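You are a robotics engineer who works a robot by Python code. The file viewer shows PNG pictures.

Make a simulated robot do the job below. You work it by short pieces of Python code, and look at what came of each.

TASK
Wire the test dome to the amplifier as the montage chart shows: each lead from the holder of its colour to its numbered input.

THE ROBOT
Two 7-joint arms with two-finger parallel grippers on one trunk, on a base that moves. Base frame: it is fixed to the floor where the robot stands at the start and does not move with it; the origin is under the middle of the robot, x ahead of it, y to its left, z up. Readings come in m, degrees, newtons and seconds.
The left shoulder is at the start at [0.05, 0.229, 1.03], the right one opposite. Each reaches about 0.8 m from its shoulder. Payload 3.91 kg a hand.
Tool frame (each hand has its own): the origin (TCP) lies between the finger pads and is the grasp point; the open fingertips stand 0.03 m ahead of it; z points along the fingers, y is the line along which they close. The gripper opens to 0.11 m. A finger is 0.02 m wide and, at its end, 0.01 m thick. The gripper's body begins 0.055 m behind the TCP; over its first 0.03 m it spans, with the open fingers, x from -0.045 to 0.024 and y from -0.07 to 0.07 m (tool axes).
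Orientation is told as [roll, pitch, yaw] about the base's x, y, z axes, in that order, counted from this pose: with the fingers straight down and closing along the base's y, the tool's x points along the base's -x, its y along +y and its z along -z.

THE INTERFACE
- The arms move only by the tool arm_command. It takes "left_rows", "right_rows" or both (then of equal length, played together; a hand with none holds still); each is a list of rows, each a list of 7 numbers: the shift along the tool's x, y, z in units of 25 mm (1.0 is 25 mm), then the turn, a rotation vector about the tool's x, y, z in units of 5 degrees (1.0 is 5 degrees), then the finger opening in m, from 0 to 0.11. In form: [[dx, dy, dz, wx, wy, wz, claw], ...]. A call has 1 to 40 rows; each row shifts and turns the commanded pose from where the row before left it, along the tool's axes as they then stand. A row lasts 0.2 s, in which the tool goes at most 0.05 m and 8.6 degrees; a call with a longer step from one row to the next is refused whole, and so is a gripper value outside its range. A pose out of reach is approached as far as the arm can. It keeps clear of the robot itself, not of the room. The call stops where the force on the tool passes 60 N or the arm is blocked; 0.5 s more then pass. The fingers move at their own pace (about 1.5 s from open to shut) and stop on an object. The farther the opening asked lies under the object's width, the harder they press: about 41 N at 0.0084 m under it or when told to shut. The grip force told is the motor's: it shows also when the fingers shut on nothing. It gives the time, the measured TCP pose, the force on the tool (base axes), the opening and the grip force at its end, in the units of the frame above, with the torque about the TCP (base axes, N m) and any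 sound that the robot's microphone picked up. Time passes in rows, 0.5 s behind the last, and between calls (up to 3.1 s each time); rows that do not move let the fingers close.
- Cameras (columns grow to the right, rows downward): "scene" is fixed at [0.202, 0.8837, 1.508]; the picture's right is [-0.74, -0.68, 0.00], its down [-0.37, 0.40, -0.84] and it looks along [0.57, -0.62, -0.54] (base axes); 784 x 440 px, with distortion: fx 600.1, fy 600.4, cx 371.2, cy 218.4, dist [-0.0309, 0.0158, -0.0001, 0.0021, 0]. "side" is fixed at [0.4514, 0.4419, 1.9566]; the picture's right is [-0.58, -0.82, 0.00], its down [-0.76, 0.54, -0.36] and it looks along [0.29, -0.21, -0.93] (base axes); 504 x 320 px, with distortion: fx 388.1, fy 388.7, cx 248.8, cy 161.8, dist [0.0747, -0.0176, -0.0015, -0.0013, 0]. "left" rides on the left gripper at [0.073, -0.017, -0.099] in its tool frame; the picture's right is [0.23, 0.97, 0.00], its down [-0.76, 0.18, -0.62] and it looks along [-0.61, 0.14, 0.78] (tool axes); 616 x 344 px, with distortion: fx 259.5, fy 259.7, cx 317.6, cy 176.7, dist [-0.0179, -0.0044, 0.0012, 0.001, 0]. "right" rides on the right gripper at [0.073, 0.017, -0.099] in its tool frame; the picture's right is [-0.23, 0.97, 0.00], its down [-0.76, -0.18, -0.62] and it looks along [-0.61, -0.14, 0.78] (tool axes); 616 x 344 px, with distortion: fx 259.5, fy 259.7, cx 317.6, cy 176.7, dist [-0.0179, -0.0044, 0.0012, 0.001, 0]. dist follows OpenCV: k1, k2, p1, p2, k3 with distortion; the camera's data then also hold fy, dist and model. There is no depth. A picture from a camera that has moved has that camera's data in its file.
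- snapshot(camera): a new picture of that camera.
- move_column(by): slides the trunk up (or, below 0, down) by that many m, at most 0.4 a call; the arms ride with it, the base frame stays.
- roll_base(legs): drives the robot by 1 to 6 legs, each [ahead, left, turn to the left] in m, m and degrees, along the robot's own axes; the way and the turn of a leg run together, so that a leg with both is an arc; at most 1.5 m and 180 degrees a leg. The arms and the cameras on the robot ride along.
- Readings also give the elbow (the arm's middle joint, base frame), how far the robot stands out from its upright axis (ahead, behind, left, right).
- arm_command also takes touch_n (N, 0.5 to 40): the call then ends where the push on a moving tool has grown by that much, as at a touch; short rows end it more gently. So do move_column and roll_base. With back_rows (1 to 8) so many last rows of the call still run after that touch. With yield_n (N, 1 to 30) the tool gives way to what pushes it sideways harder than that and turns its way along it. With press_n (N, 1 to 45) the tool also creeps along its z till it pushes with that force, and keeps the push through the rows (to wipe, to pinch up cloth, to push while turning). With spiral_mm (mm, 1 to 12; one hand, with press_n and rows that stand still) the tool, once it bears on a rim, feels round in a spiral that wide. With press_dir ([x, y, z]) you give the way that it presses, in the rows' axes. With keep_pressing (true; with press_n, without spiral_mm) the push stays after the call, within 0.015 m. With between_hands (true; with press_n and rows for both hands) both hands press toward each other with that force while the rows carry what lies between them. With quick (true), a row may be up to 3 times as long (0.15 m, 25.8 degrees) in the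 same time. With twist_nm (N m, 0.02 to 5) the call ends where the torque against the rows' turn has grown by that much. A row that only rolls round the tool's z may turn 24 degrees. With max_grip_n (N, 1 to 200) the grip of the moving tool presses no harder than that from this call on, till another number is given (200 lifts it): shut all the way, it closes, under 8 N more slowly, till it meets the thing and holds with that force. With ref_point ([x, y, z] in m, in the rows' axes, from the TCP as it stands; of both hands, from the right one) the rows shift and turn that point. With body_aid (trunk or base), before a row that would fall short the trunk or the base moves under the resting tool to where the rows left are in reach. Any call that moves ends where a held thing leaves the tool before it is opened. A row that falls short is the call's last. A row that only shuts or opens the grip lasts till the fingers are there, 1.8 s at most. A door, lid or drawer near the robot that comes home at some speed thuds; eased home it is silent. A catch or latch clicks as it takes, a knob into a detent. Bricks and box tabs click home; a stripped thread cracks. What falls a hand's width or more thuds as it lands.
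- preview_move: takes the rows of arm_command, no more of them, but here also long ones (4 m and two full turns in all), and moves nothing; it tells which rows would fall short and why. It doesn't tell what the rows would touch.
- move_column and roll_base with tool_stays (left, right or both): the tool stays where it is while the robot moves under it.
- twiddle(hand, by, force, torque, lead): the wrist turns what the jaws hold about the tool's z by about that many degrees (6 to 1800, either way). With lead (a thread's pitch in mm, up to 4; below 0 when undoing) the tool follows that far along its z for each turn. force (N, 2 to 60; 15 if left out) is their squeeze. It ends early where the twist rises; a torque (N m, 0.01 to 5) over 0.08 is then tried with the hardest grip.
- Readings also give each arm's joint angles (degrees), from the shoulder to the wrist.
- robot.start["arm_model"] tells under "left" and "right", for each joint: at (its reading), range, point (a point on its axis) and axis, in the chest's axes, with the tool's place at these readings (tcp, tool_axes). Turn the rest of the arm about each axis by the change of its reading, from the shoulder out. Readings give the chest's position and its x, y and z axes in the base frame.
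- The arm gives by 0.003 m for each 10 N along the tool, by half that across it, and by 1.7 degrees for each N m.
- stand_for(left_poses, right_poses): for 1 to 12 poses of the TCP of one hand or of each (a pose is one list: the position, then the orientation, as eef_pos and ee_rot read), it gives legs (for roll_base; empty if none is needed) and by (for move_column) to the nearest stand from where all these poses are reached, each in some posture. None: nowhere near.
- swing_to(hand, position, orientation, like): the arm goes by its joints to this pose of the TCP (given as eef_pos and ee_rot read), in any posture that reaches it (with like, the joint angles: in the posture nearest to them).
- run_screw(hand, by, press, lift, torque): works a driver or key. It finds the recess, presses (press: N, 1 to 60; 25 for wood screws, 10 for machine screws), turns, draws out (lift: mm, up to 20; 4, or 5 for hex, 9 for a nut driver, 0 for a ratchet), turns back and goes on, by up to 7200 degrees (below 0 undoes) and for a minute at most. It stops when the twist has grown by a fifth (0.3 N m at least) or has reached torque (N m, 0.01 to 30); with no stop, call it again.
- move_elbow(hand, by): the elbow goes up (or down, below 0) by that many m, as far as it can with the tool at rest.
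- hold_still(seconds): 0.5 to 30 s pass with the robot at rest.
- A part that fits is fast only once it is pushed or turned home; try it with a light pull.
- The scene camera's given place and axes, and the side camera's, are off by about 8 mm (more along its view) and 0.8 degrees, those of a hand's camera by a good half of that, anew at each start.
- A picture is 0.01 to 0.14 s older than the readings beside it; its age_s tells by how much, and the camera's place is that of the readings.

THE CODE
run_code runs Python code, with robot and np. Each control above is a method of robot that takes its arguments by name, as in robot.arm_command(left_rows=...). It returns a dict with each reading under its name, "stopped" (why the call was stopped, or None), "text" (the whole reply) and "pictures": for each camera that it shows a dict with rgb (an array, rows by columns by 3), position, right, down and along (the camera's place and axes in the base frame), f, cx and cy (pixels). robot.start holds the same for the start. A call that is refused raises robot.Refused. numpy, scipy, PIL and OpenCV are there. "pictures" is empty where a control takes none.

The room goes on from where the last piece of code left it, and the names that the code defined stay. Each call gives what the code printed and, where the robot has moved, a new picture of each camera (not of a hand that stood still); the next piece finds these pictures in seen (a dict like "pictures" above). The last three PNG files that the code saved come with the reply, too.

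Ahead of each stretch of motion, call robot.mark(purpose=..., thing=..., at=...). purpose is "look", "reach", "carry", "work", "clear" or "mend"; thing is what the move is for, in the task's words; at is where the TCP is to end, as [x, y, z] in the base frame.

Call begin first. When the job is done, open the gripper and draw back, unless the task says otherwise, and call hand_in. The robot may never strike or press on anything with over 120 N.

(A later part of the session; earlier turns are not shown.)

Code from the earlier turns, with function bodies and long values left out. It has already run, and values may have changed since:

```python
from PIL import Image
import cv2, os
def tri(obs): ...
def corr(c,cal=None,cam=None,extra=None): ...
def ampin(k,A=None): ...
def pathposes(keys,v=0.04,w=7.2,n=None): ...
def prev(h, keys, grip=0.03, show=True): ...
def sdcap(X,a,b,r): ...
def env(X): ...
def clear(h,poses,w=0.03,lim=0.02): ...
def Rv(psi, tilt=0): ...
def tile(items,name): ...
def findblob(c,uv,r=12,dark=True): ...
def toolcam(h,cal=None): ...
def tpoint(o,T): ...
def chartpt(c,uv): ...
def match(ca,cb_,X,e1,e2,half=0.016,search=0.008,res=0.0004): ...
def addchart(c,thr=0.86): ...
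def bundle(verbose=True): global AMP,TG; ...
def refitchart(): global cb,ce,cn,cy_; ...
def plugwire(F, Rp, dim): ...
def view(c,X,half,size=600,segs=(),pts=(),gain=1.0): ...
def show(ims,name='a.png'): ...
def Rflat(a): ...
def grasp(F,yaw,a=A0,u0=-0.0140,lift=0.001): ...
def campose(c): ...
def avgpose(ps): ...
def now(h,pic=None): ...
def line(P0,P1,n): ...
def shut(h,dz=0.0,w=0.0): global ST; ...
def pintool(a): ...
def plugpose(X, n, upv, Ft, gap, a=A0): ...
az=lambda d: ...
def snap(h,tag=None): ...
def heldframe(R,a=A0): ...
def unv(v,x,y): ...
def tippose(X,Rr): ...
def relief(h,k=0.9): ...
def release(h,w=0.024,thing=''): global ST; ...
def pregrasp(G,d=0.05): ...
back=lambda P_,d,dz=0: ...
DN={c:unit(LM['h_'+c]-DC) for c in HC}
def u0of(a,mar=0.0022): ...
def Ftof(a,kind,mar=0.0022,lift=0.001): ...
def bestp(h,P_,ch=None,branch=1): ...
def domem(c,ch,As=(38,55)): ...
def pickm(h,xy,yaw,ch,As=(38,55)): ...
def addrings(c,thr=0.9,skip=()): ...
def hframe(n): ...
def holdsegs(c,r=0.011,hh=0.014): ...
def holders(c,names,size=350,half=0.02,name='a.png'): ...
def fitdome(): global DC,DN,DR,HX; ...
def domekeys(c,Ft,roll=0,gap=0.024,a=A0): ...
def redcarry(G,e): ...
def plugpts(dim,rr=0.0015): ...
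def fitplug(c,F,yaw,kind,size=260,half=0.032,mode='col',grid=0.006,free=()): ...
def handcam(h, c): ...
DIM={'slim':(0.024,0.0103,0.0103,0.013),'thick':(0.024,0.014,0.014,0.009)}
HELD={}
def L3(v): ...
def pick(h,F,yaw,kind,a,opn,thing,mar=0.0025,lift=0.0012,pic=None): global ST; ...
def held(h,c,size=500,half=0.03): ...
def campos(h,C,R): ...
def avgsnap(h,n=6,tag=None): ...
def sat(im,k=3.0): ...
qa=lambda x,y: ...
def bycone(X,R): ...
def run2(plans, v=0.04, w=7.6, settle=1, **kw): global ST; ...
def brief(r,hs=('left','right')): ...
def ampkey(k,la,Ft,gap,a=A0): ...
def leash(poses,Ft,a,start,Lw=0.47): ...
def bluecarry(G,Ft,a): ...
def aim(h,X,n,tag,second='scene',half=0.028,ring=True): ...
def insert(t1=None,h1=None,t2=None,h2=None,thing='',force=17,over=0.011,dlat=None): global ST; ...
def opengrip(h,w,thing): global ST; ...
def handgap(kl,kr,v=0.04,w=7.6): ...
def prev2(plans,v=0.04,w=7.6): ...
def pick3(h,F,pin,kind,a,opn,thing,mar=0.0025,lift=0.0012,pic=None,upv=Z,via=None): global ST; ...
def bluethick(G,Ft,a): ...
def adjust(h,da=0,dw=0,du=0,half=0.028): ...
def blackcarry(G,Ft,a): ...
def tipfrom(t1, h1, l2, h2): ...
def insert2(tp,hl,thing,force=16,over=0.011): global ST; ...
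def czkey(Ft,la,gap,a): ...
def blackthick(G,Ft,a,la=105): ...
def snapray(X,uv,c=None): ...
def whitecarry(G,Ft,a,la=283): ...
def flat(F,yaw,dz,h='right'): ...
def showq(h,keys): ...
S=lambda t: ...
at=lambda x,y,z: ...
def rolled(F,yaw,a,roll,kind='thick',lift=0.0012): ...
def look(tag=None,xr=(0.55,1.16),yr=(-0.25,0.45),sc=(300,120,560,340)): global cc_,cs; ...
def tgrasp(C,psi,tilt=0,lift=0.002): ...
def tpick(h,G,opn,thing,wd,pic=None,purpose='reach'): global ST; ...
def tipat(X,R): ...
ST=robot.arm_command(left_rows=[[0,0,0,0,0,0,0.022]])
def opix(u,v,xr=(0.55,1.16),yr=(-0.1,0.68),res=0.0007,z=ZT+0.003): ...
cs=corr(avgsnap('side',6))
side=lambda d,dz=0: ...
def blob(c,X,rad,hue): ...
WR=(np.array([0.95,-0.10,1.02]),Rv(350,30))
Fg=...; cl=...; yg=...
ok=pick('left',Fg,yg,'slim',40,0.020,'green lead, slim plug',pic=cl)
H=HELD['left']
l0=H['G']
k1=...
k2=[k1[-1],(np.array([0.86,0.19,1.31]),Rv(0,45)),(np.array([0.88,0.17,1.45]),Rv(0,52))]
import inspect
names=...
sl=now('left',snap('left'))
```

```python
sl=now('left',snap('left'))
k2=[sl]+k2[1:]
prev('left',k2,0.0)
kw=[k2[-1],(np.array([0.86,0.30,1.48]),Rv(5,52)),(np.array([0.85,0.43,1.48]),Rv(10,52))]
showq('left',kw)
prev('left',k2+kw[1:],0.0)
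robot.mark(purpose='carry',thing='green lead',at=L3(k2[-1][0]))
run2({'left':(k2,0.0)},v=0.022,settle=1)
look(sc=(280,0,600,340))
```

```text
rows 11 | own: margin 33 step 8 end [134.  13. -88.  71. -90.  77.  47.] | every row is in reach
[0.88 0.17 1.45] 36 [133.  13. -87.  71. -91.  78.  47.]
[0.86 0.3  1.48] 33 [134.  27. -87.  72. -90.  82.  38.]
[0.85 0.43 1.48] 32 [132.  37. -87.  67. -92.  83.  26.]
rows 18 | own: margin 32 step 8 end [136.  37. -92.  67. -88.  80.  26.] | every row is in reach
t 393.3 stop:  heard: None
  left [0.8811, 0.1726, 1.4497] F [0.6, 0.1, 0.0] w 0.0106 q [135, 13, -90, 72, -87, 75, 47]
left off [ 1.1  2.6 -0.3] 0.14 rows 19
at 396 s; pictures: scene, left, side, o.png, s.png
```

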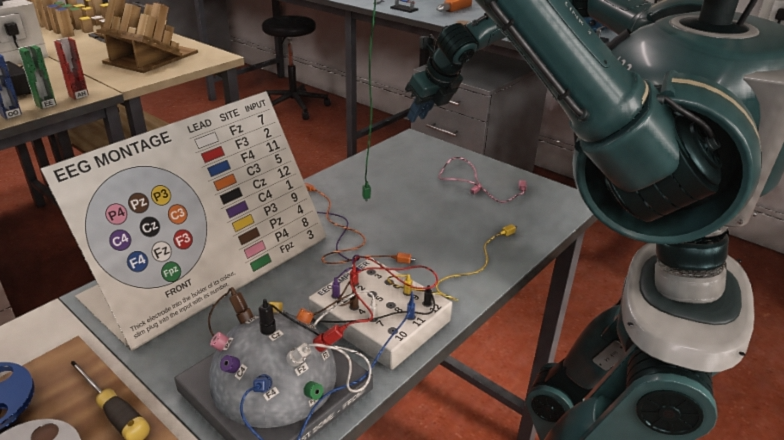

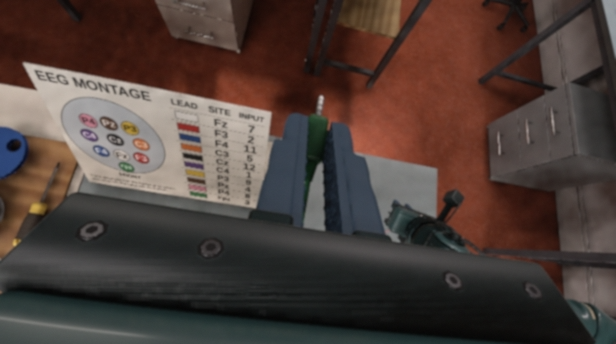

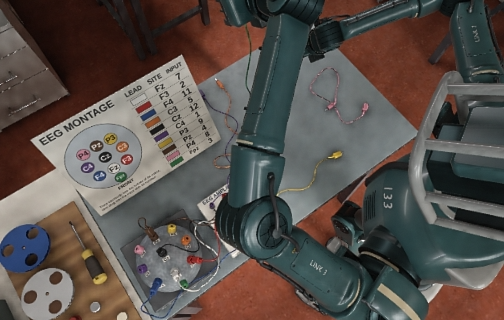

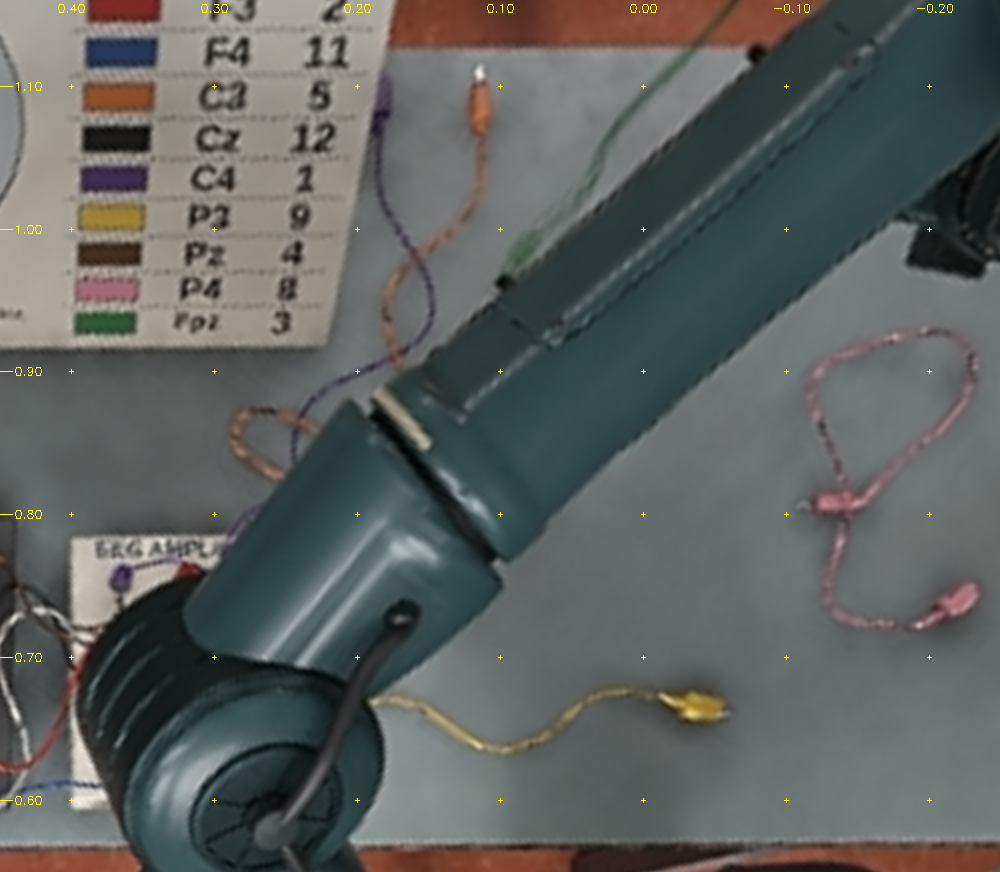

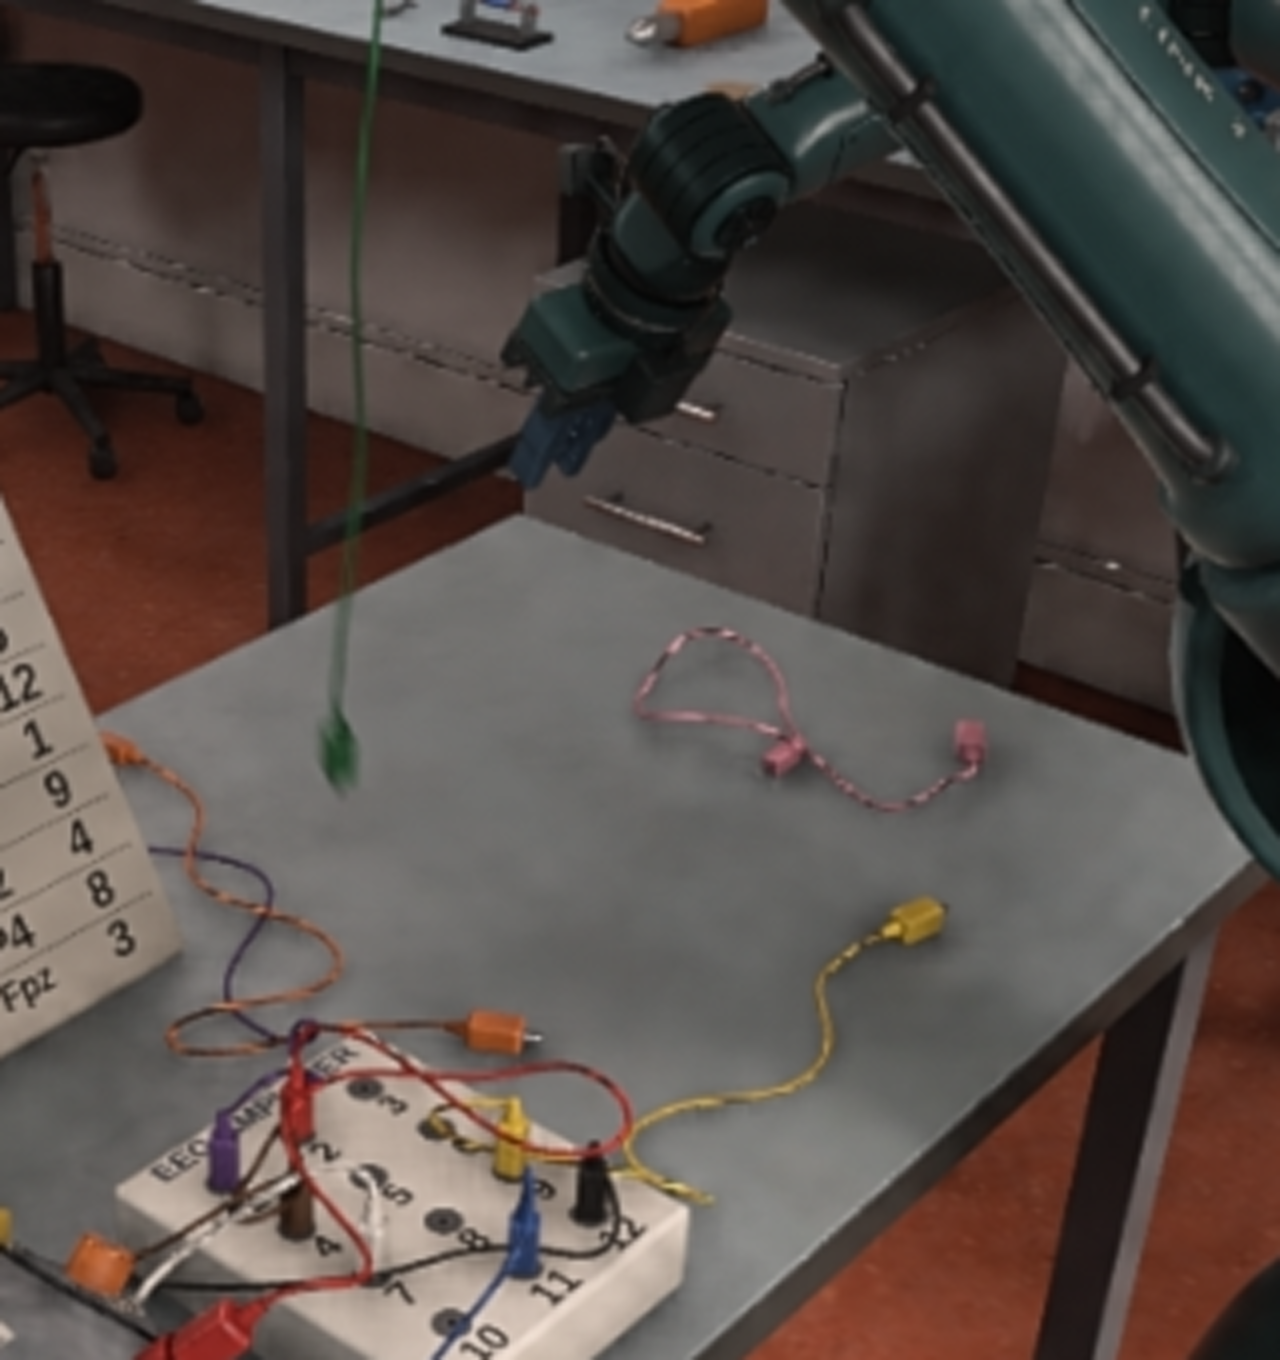

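```python
a=corr(snap('scene'));b=corr(snap('side'))
sl=now('left',snap('left'))
X0=np.array([0.85,0.17,0.93])
va=view(a,X0,0.09,500);vb=view(b,X0,0.09,500)
F,yw,v=fitplug(cs,np.array([1.10,0.115]),0,'slim')
show([va,vb,v])
Fo,yo=F,yw
```

```text
fit [1.0973 0.1153 0.8551] yaw 1.8 moved [-2.7  0.3  0. ]
at 400 s; pictures: a.png
```

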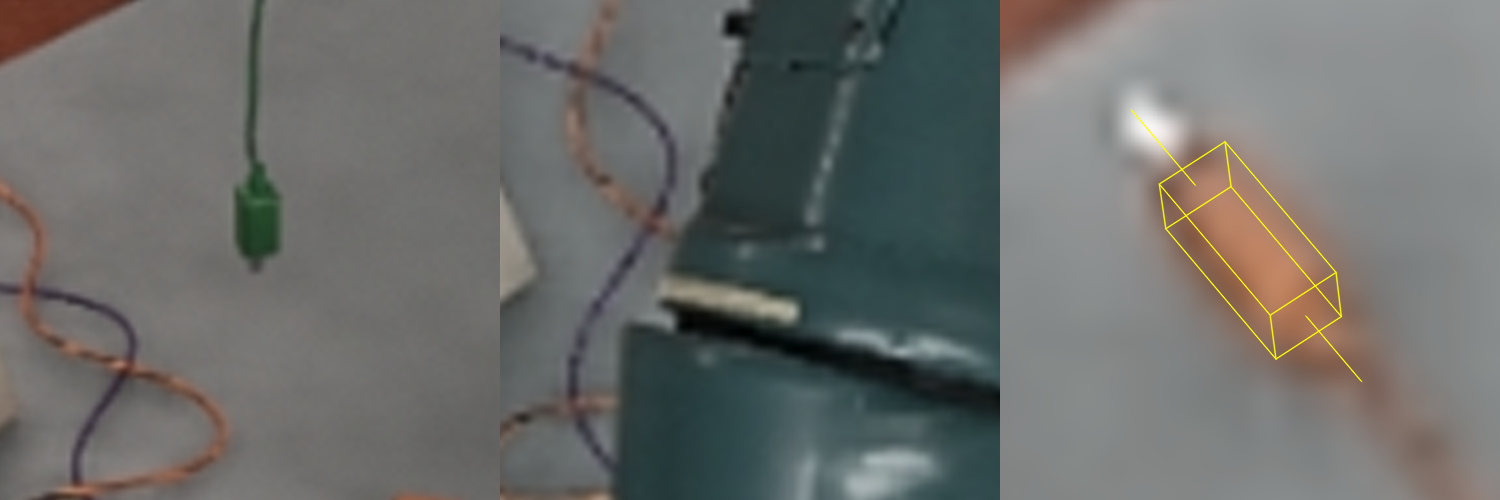

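```python
sl=now('left',snap('left'));sr=now('right',snap('right'))
WG=(np.array([0.865,0.42,1.49]),Rv(10,52))
kl=[sl,WG]
G=grasp(Fo,yo,38,u0of(38,0.0025),0.0012);PG=pregrasp(G,0.05)
kr=[sr,(np.array([1.01,0.03,0.985]),Rv(356,42)),PG]
showq('right',[sr,PG,G]);showq('left',[WG])
prev('right',kr+[G],0.019);prev2({'left':kl,'right':kr})
print(clear('right',pathposes(kr+[G]),0.019,0.04));print(handgap(kl,kr))
print(ST['right_joint angles'])
```

```text
[ 0.951 -0.1    1.017] 37 [  94.   54. -104.  107.   59.  -75.  -94.]
[1.048 0.114 0.927] 37 [ 70.  14. -92.  62.  21. -62. -94.]
[1.065 0.114 0.877] 31 [ 66.   8. -92.  47.  18. -52. -94.]
[0.865 0.42  1.49 ] 34 [136.  33. -94.  61. -87.  79.  25.]
rows 10 | own: margin 27 step 9 end [  77.    5. -119.   47.   36.  -47.  -80.] | every row is in reach
every row is in reach
tip-table 1@9 fing-table 15@9 body-table 25@9
0.2766061222666674
[100.2, 52.9, -111.6, 107.2, 61.1, -72.0, -92.1]
at 400 s; pictures: scene, side
```

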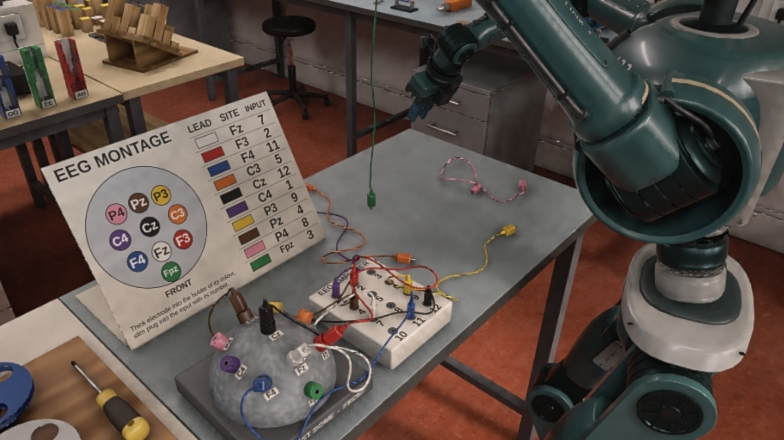

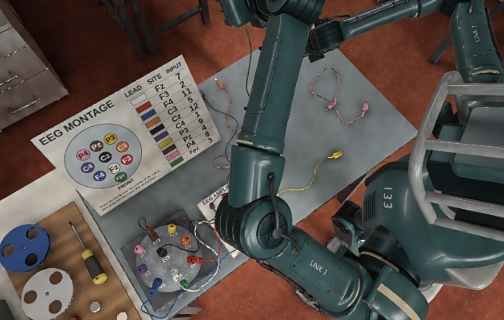

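```python
robot.mark(purpose='reach',thing='slim plug of the orange lead',at=L3(G[0]))
run2({'left':(kl,0.0),'right':(kr,0.019)},v=0.02,settle=2)
c=avgsnap('right',3);seen['right']=c;ch=handcam('right',c)
F,yw,v=fitplug(ch,Fo,yo,'slim');Fo2,yo2=F,yw
show([v,view(ch,Fo,0.08,500,gain=1.3)])
```

```text
t 403.0 stop:  heard: None
  left [0.8634, 0.4205, 1.4898] F [0.4, 0.4, -0.8] w 0.0106 q [135, 33, -92, 61, -87, 80, 24]
  right [1.0468, 0.1131, 0.9278] F [0.8, 0.4, -0.1] w 0.019 q [82, 11, -114, 63, 34, -56, -80]
left off [-1.6  0.5 -0.2] 0.42 rows 17
right off [-1.  -0.6  0.6] 0.36 rows 17
fit [1.1014 0.1168 0.8551] yaw 2.4 moved [4.  1.5 0. ]
at 404 s; pictures: scene, right, left, side, a.png
```

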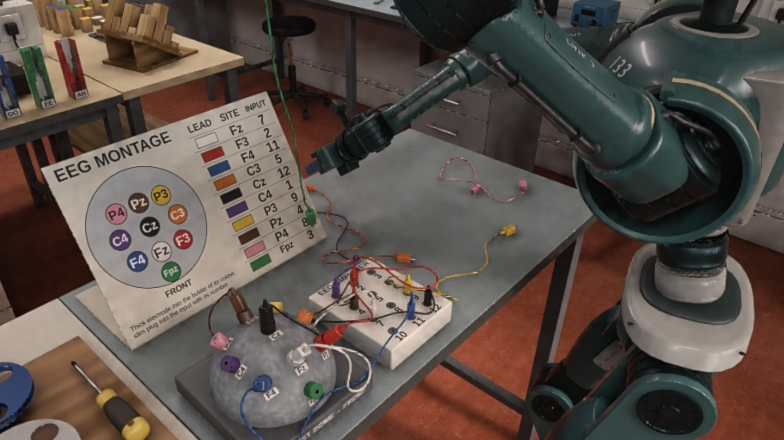

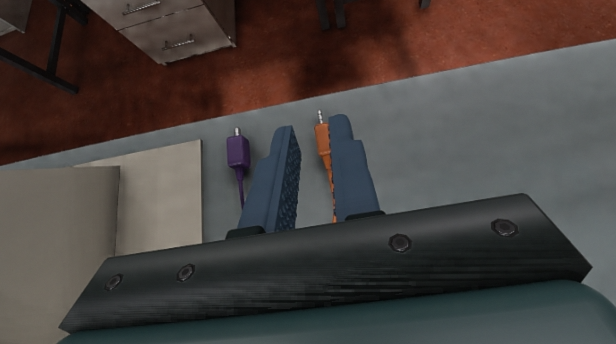

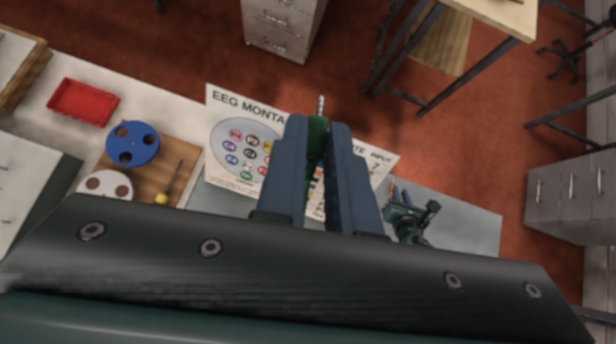

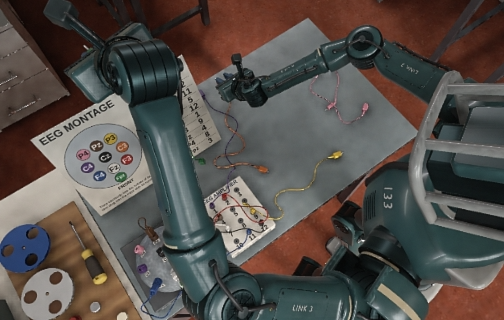

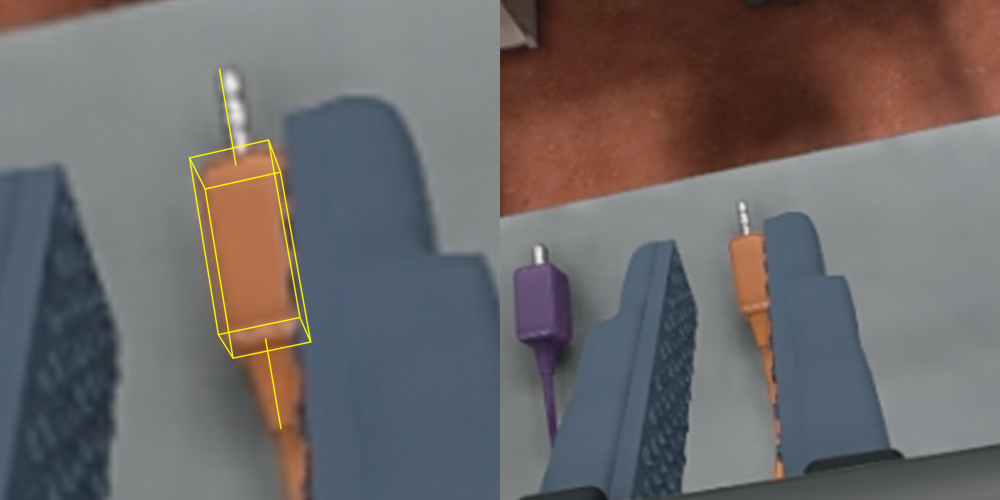

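```python
Fp,yp,vp=fitplug(ch,np.array([1.10,0.187]),0,'thick');print('purple',Fp,yp)
ok=pick('right',np.array([1.1012,0.1158]),1.3,'slim',38,0.019,'slim plug of the orange lead',pic=c);print(ok)
c=snap('right');show([vp,view(handcam('right',c),np.array([1.09,0.116,0.855]),0.04,500,gain=1.3)])
```

```text
fit [1.1023 0.1866 0.857 ] yaw 1.1 moved [ 2.3 -0.4  0. ] 
purple [1.1023 0.1866 0.857 ] 1.11394496701402
clear: tip-table 1@6
t 406.3 stop:  heard: None
  right [1.0691, 0.1133, 0.877] F [-0.2, 0.4, 0.6] w 0.0108 q [74, 5, -114, 46, 33, -47, -82]
Ft [ 2.3 -1.5 38.9] planned [ 2.3  0.  38.9] a 38.0
True
at 407 s; pictures: scene, right, side, a.png
```

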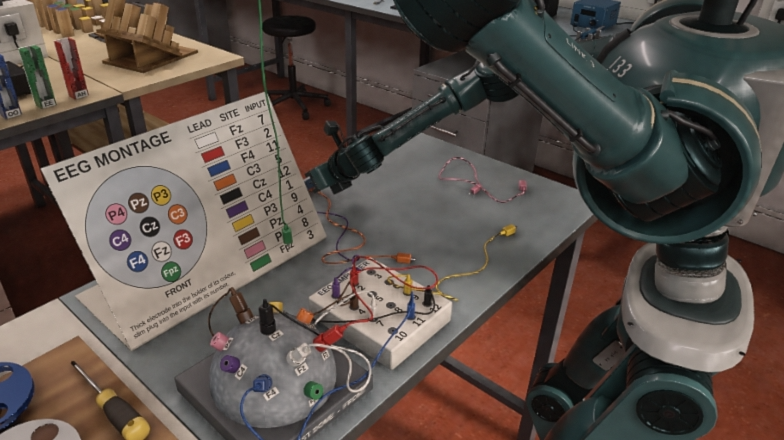

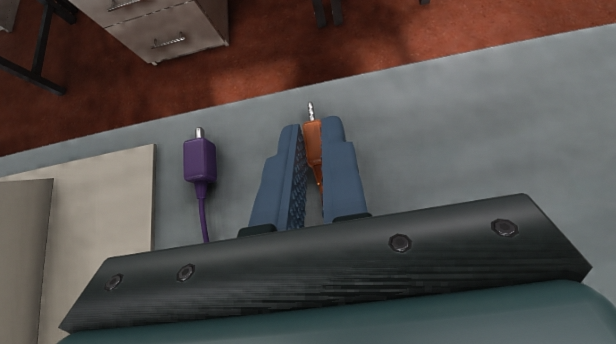

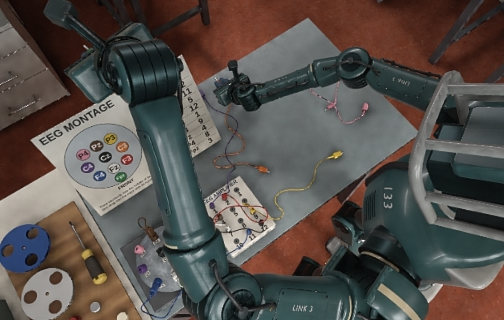

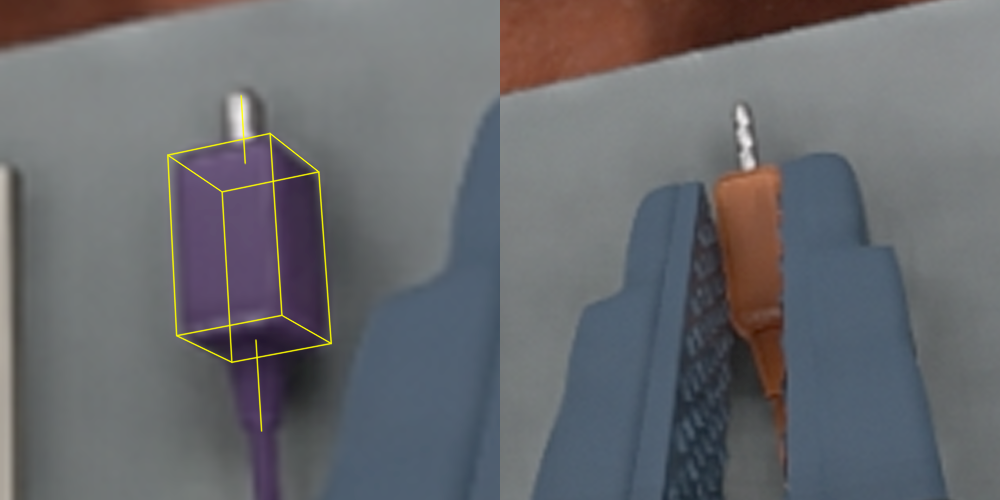

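```python
sr=now('right',snap('right'));H=HELD['right']
A=lambda *v:np.array(v,float)
k1=[sr,(A(1.05,0.10,0.93),Rv(0,50)),(A(0.97,0.08,1.06),Rv(352,40)),(A(0.88,0.10,1.19),Rv(340,25))]
k2=[k1[-1],(A(0.82,0.10,1.32),Rv(325,15)),(A(0.80,0.03,1.44),Rv(310,10))]
k3=[k2[-1],(A(0.80,-0.05,1.43),Rv(305,5)),(A(0.80,-0.05,1.40),Rv(300,0))]
k4=[k3[-1],(A(0.78,0.08,1.36),Rv(295,-5)),(A(0.75,0.19,1.30),Rv(290,-12)),(A(0.72,0.22,1.15),Rv(282,-25)),(A(0.705,0.20,1.02),Rv(278,-35)),ampkey(5,275,H['Ft'],0.022,38)]
showq('right',k1+k2[1:]+k3[1:]+k4[1:])
prev('right',k1+k2[1:]+k3[1:]+k4[1:],0.0)
print(clear('right',pathposes(k1+k2[1:]+k3[1:]+k4[1:]),0.0103,0.03))
```

```text
[1.069 0.114 0.877] 30 [ 66.   7. -91.  45.  19. -52. -94.]
[1.05 0.1  0.93] 38 [ 71.  15. -92.  63.  25. -63. -94.]
[0.97 0.08 1.06] 35 [ 103.   21. -112.   89.   62.  -76.  -81.]
[0.88 0.1  1.19] 31 [ 128.   13. -116.   88.  103.  -83.  -78.]
[0.82 0.1  1.32] 21 [ 147.    6. -123.   74.  134.  -94.  -79.]
[0.8  0.03 1.44] 5 [ 161.    3. -142.   58.  155. -109.  -86.]
[ 0.8  -0.05  1.43] 6 [ 164.   19. -139.   70.  149. -109.  -80.]
[ 0.8  -0.05  1.4 ] 8 [ 158.   27. -128.   77.  145. -107.  -67.]
[0.78 0.08 1.36] 17 [ 148.   16. -117.   75.  147.  -97.  -48.]
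[0.75 0.19 1.3 ] 27 [131.   9. -99.  75. 136. -88. -28.]
[0.72 0.22 1.15] 38 [103.  15. -87. 100. 104. -69.  -1.]
[0.705 0.2   1.02 ] 30 [ 101.   21. -111.  114.   84.  -36.   14.]
[0.704 0.304 0.949] 29 [ 68.   6. -89.  91.  63. -51.   8.]
rows 40 | own: margin 5 step 10 end [  82.    4. -104.   91.   71.  -38.   16.] | every row is in reach
tip-aplug 17@39 tip-table 18@0 fing-aplug 19@39 tip-amp 24@39
at 409 s; pictures: scene, side
```

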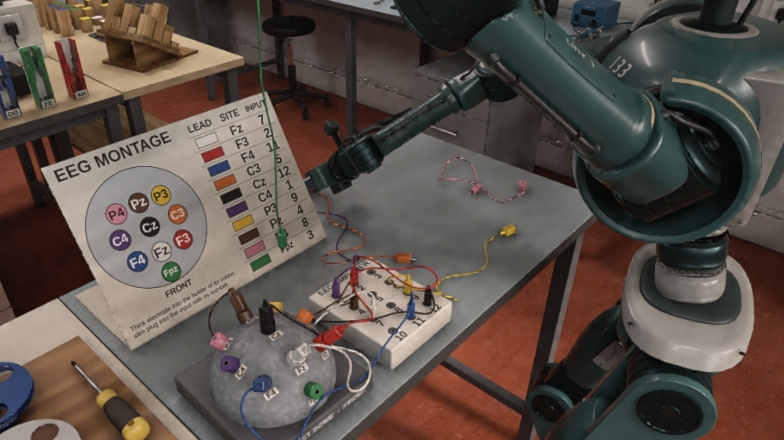

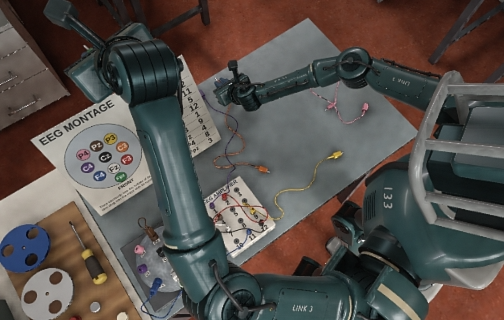

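```python
for P in [A(0.80,0.03,1.44),A(0.80,-0.05,1.43)]:
    print(P)
    for psi in (270,290,310,330,350):
        print(psi,[ (t,round(bestp('right',(P,Rv(psi,t)),None,-1)[0])) for t in (-20,0,15,30,45)])
```

```text
[0.8  0.03 1.44]
270 [(-20, 15), (0, 4), (15, -1), (30, -1), (45, -1)]
290 [(-20, 10), (0, 4), (15, 1), (30, -1), (45, -1)]
310 [(-20, 3), (0, 4), (15, 6), (30, 6), (45, 6)]
330 [(-20, -1), (0, 4), (15, 8), (30, 10), (45, 10)]
350 [(-20, -1), (0, 4), (15, 11), (30, 12), (45, 12)]
[ 0.8  -0.05  1.43]
270 [(-20, 13), (0, 5), (15, 0), (30, -1), (45, -1)]
290 [(-20, 10), (0, 5), (15, 3), (30, 2), (45, 2)]
310 [(-20, 4), (0, 5), (15, 6), (30, 4), (45, 4)]
330 [(-20, -1), (0, 5), (15, 6), (30, 6), (45, 6)]
350 [(-20, -1), (0, 5), (15, 7), (30, 10), (45, 9)]
at 409 s; pictures: none, as the robot has not moved
```

```python
k1=[sr,(A(1.05,0.10,0.93),Rv(0,50)),(A(0.97,0.08,1.06),Rv(345,35)),(A(0.87,0.11,1.20),Rv(315,10))]
k2=[k1[-1],(A(0.82,0.11,1.32),Rv(290,-12)),(A(0.80,0.06,1.41),Rv(275,-28))]
k3=[k2[-1],(A(0.80,-0.05,1.415),Rv(272,-30)),(A(0.80,-0.06,1.385),Rv(272,-32))]
k4=[k3[-1],(A(0.78,0.08,1.355),Rv(272,-34)),(A(0.75,0.19,1.30),Rv(272,-36)),(A(0.72,0.22,1.15),Rv(274,-38)),(A(0.705,0.20,1.02),Rv(275,-38)),ampkey(5,275,H['Ft'],0.022,38)]
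showq('right',k1+k2[1:]+k3[1:]+k4[1:])
ok=prev('right',k1+k2[1:]+k3[1:]+k4[1:],0.0)
if ok:
    robot.mark(purpose='carry',thing='orange lead',at=L3(k4[-1][0]))
    run2({'right':(k1,0.0)},v=0.025,settle=1)
    look(sc=(260,60,560,340))
```

```text
[1.069 0.114 0.877] 30 [ 66.   7. -91.  45.  19. -52. -94.]
[1.05 0.1  0.93] 38 [ 71.  15. -92.  63.  25. -63. -94.]
[0.97 0.08 1.06] 36 [ 103.   18. -111.   83.   69.  -79.  -80.]
[0.87 0.11 1.2 ] 26 [ 126.   10. -116.   75.  120.  -89.  -65.]
[0.82 0.11 1.32] 22 [ 137.   17. -112.   72.  142.  -91.  -44.]
[0.8  0.06 1.41] 22 [ 140.   31. -100.   76.  142.  -90.  -26.]
[ 0.8   -0.05   1.415] 19 [ 145.   48. -102.   83.  142.  -96.  -28.]
[ 0.8   -0.06   1.385] 22 [ 146.   53. -106.   91.  142.  -91.  -29.]
[0.78  0.08  1.355] 33 [124.  38. -81.  94. 127. -82. -10.]
[0.75 0.19 1.3 ] 44 [115.  24. -79.  95. 115. -71.   2.]
[0.72 0.22 1.15] 34 [ 122.   19. -111.  110.  113.  -35.    5.]
[0.705 0.2   1.02 ] 28 [ 106.   19. -118.  116.   78.  -27.   25.]
[0.704 0.304 0.949] 29 [ 68.   6. -89.  91.  63. -51.   8.]
rows 42 | own: margin 18 step 9 end [  82.    4. -104.   91.   71.  -38.   16.] | every row is in reach
t 412.6 stop:  heard: None
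  right [0.869, 0.1089, 1.1989] F [0.5, -0.5, -0.3] w 0.0108 q [111, 14, -92, 75, 100, -103, -58]
right off [-1.  -1.1 -1.1] 0.28 rows 19
at 415 s; pictures: scene, right, side, o.png, s.png
```

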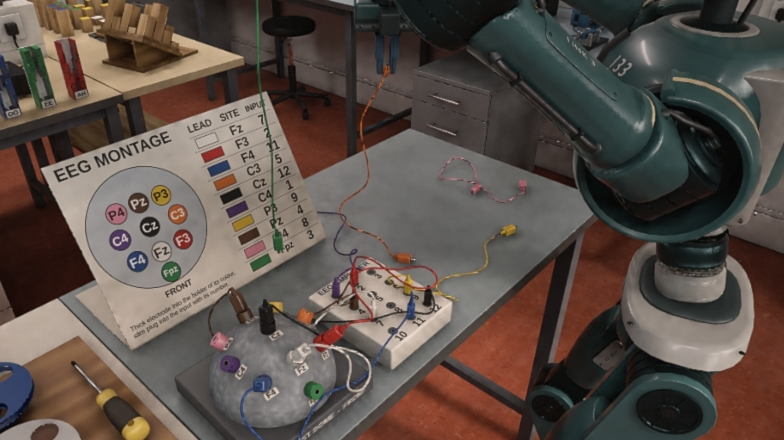

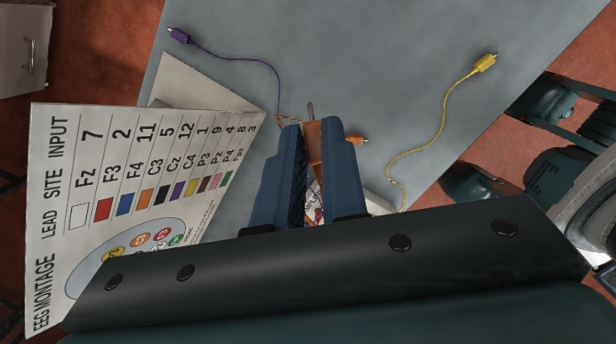

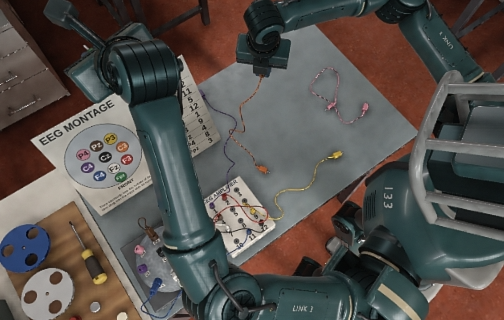

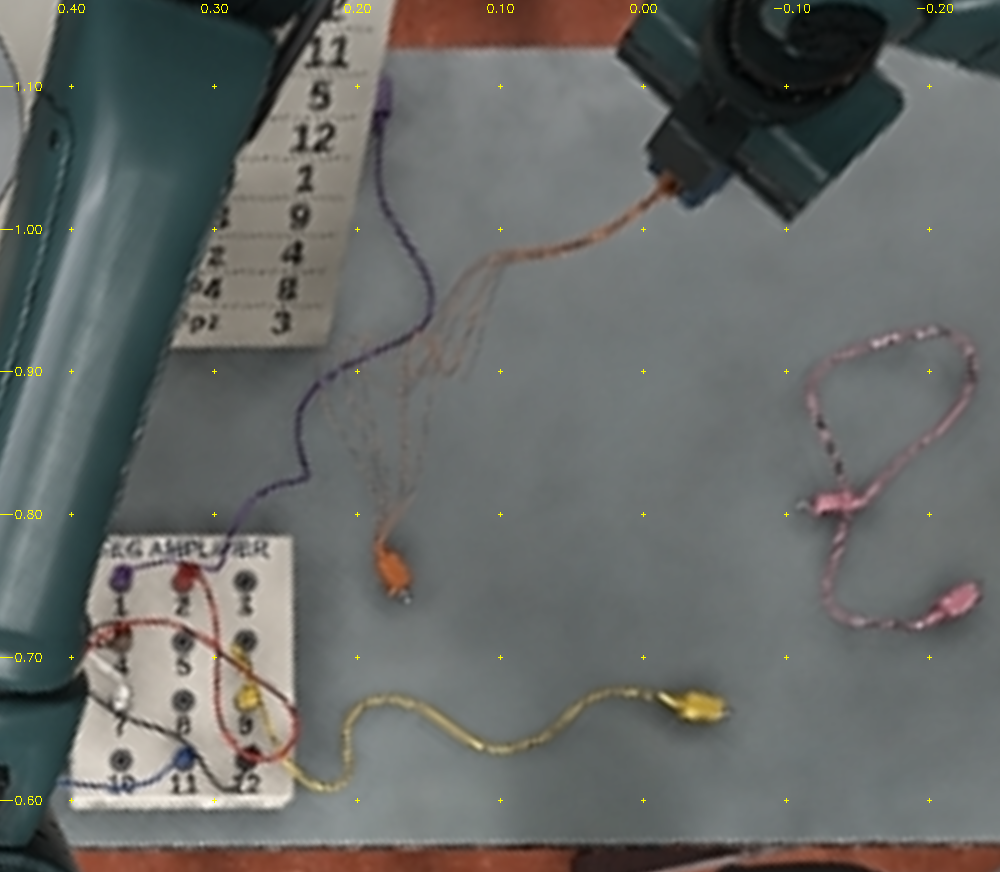

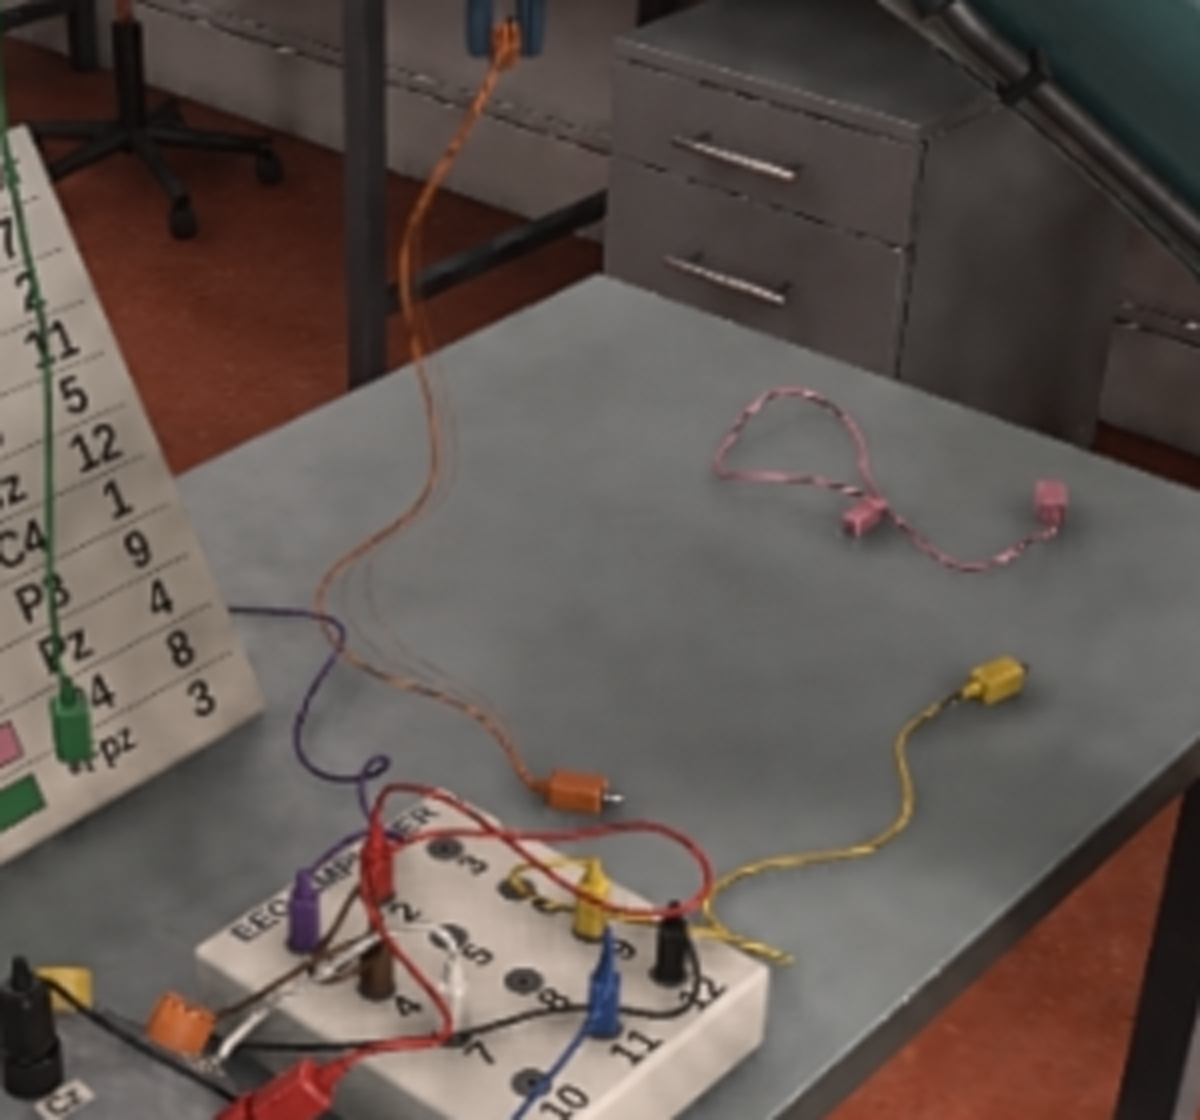

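```python
sr=now('right',snap('right'))
k2=[sr,(A(0.81,0.14,1.32),Rv(290,-12)),(A(0.785,0.14,1.40),Rv(275,-28)),(A(0.79,0.06,1.42),Rv(273,-30)),(A(0.80,-0.055,1.415),Rv(272,-30))]
if prev('right',k2,0.0):
    run2({'right':(k2,0.0)},v=0.018,settle=2)
    look(sc=(300,60,560,340))
```

```text
rows 15 | own: margin 19 step 7 end [ 149.   48. -107.   84.  144.  -95.  -30.] | every row is in reach
t 420.6 stop:  heard: None
  right [0.7993, -0.0536, 1.4147] F [-0.1, -0.3, 0.1] w 0.0108 q [123, 47, -69, 84, 128, -106, -16]
right off [-0.7  1.4 -0.3] 0.14 rows 28
at 424 s; pictures: scene, right, side, o.png, s.png
```

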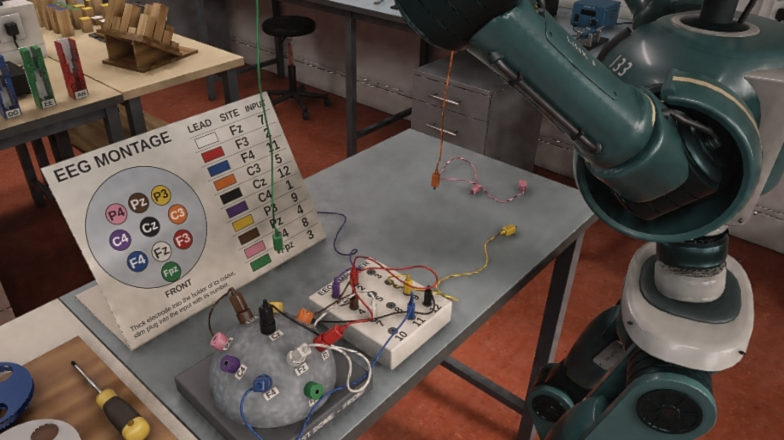

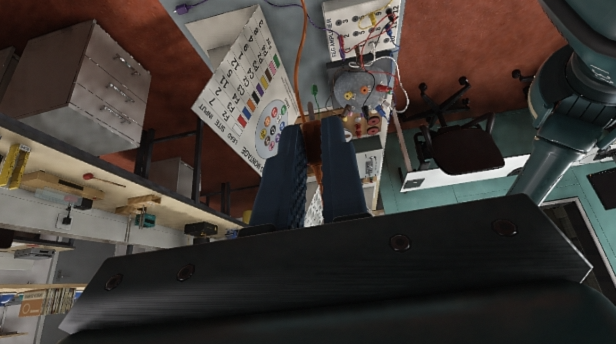

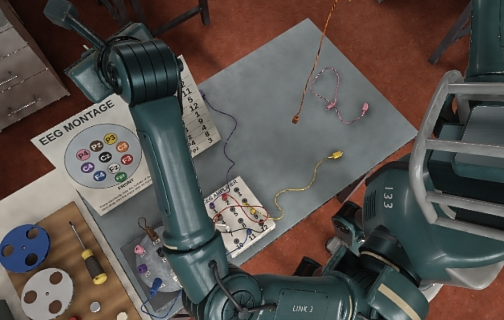

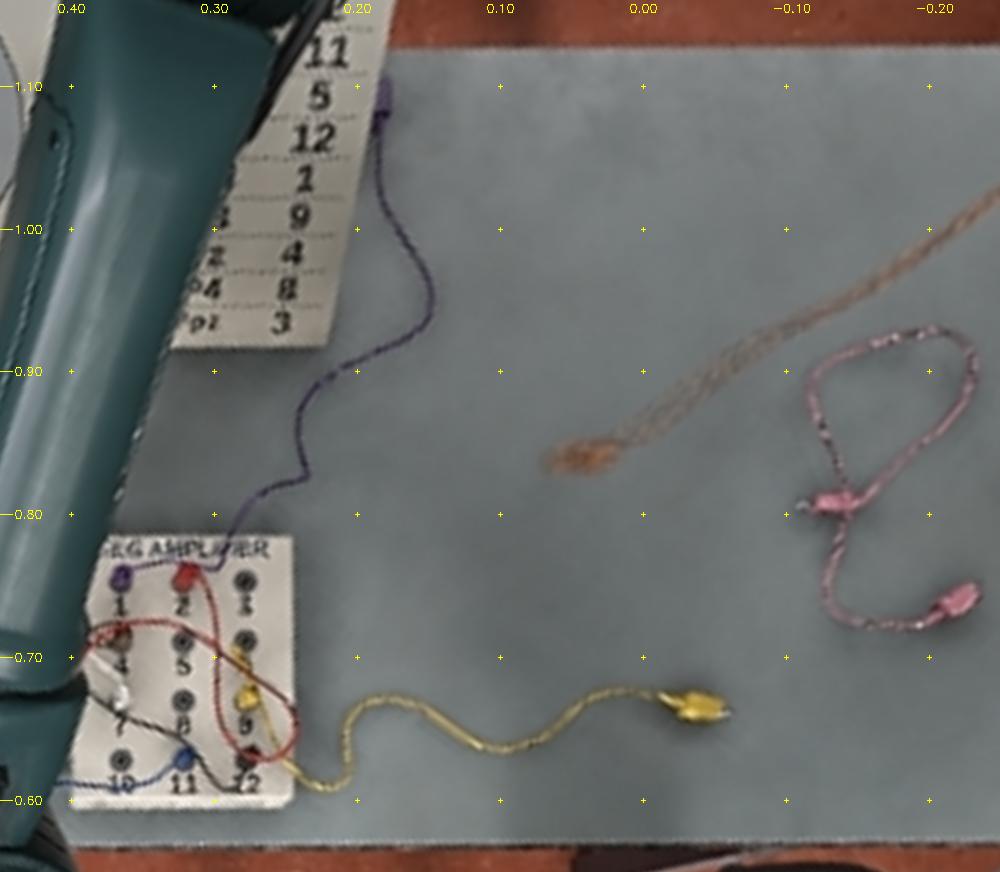

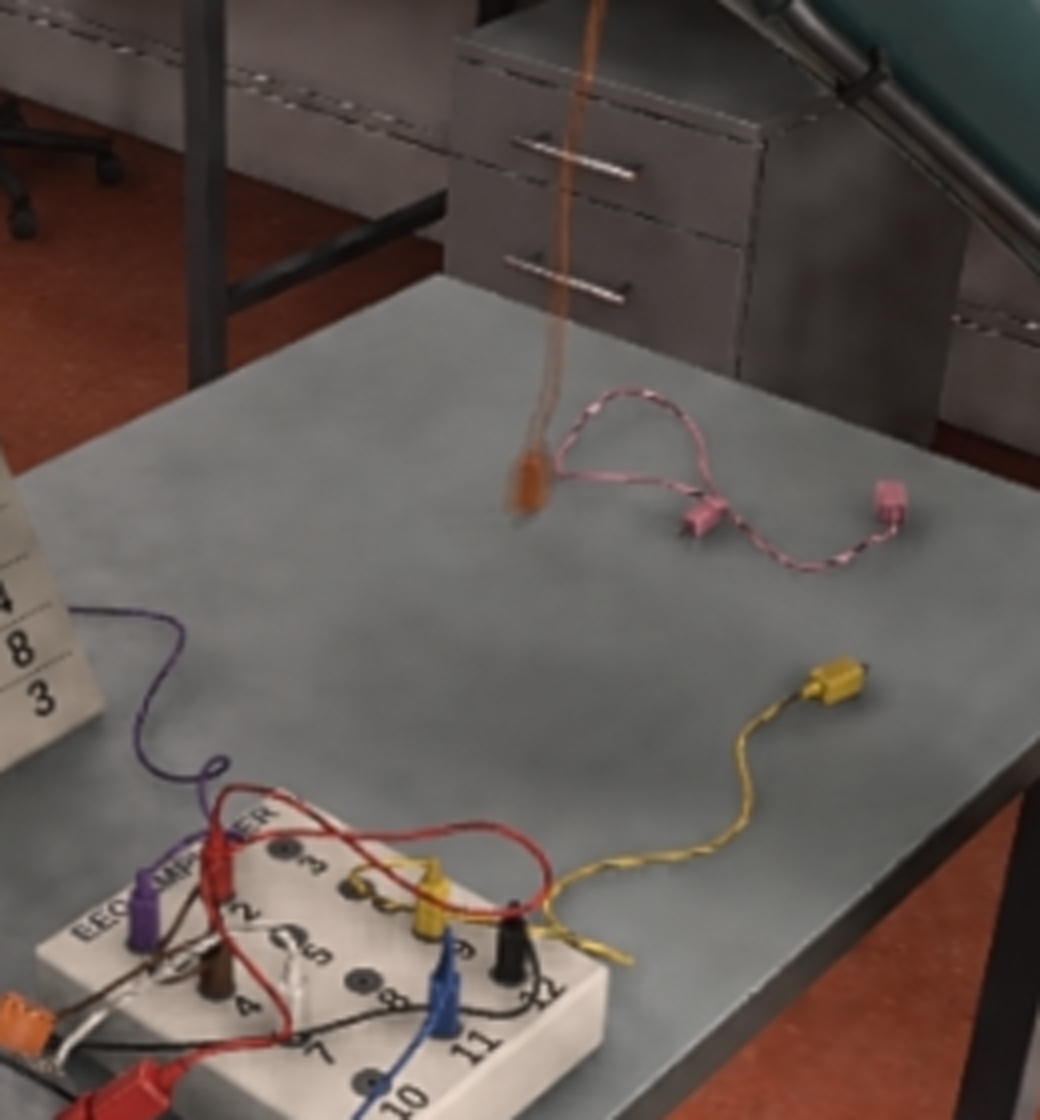

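```python
Xs=[]
for i in range(5):
    a=corr(snap('scene'));b=corr(snap('side'))
    X0=A(0.82,0.06,0.90)
    X,e=tri([(a,blob(a,X0,22,12)),(b,blob(b,X0,16,12))]);Xs.append(X);print(X.round(3),np.round(e,4))
print(np.mean(Xs,0))
show([view(a,X0,0.07,500),view(b,X0,0.07,500)])
```

```text
code166:4: RuntimeWarning: invalid value encountered in divide
  return np.array([(w*xx_).sum(),(w*yy_).sum()])/w.sum()
[nan nan nan] [nan nan]
[nan nan nan] [nan nan]
[nan nan nan] [nan nan]
[nan nan nan] [nan nan]
[nan nan nan] [nan nan]
[nan nan nan]
at 427 s; pictures: a.png
```

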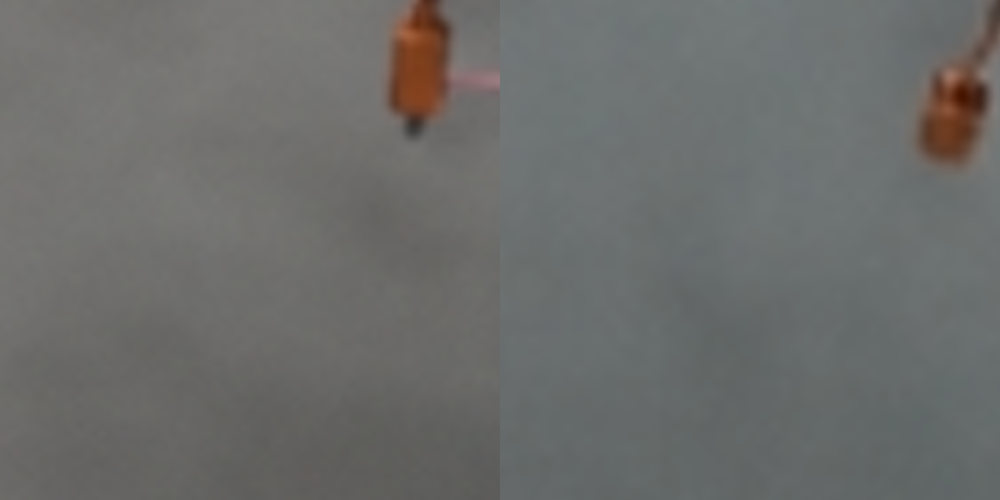

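```python
va=view(a,X0,0.07,500);vb=view(b,X0,0.07,500)
X,e=tri([(a,unv(va,420,70)),(b,unv(vb,452,118))]);print(X,e)
Xs=[]
for i in range(4):
    a=corr(snap('scene'));b=corr(snap('side'))
    Y,e=tri([(a,blob(a,X,14,12)),(b,blob(b,X,12,12))]);Xs.append(Y);print(Y.round(3),np.round(e,4))
```

```text
[0.8052 0.0061 0.9413] [np.float64(0.0003464999966891943), np.float64(0.0003464999966890297)]
[0.806 0.006 0.941] [0.0002 0.0002]
[0.806 0.006 0.941] [0. 0.]
[0.806 0.006 0.941] [0. 0.]
[0.806 0.006 0.941] [0. 0.]
at 427 s; pictures: none, as the robot has not moved
```

```python
sr=now('right',snap('right'))
k3=[sr,(A(0.785,-0.10,1.40),Rv(272,-30)),(A(0.78,-0.12,1.365),Rv(272,-31)),(A(0.78,-0.12,1.338),Rv(272,-32))]
E=ampkey(5,277,HELD['right']['Ft'],0.05,38);E=(E[0]+A(0.018,-0.10,0),E[1])
k4=[k3[-1],(A(0.77,0.015,1.31),Rv(272,-34)),(A(0.75,0.13,1.255),Rv(273,-36)),(A(0.73,0.18,1.13),Rv(275,-38)),E]
print(E[0])
if prev('right',k3+k4[1:],0.0):
    run2({'right':(k3,0.0)},v=0.012,settle=3)
    run2({'right':(k4,0.0)},v=0.022,settle=2)
    look(sc=(300,140,560,360))
```

```text
[0.7223 0.2046 0.9768]
rows 20 | own: margin 15 step 7 end [  84.   24. -103.  109.   73.  -40.   10.] | every row is in reach
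t 429.9 stop:  heard: None
  right [0.7788, -0.1209, 1.3383] F [-0.1, 0.1, -0.9] w 0.0108 q [116, 67, -68, 103, 130, -101, -21]
right off [-1.2 -0.9  0.3] 0.47 rows 16
t 436.1 stop:  heard: None
  right [0.721, 0.2034, 0.9782] F [0.1, 0.0, -0.7] w 0.0108 q [83, 24, -102, 110, 71, -40, 10]
right off [-1.3 -1.2  1.4] 0.62 rows 30
at 436 s; pictures: scene, right, side, o.png, s.png
```

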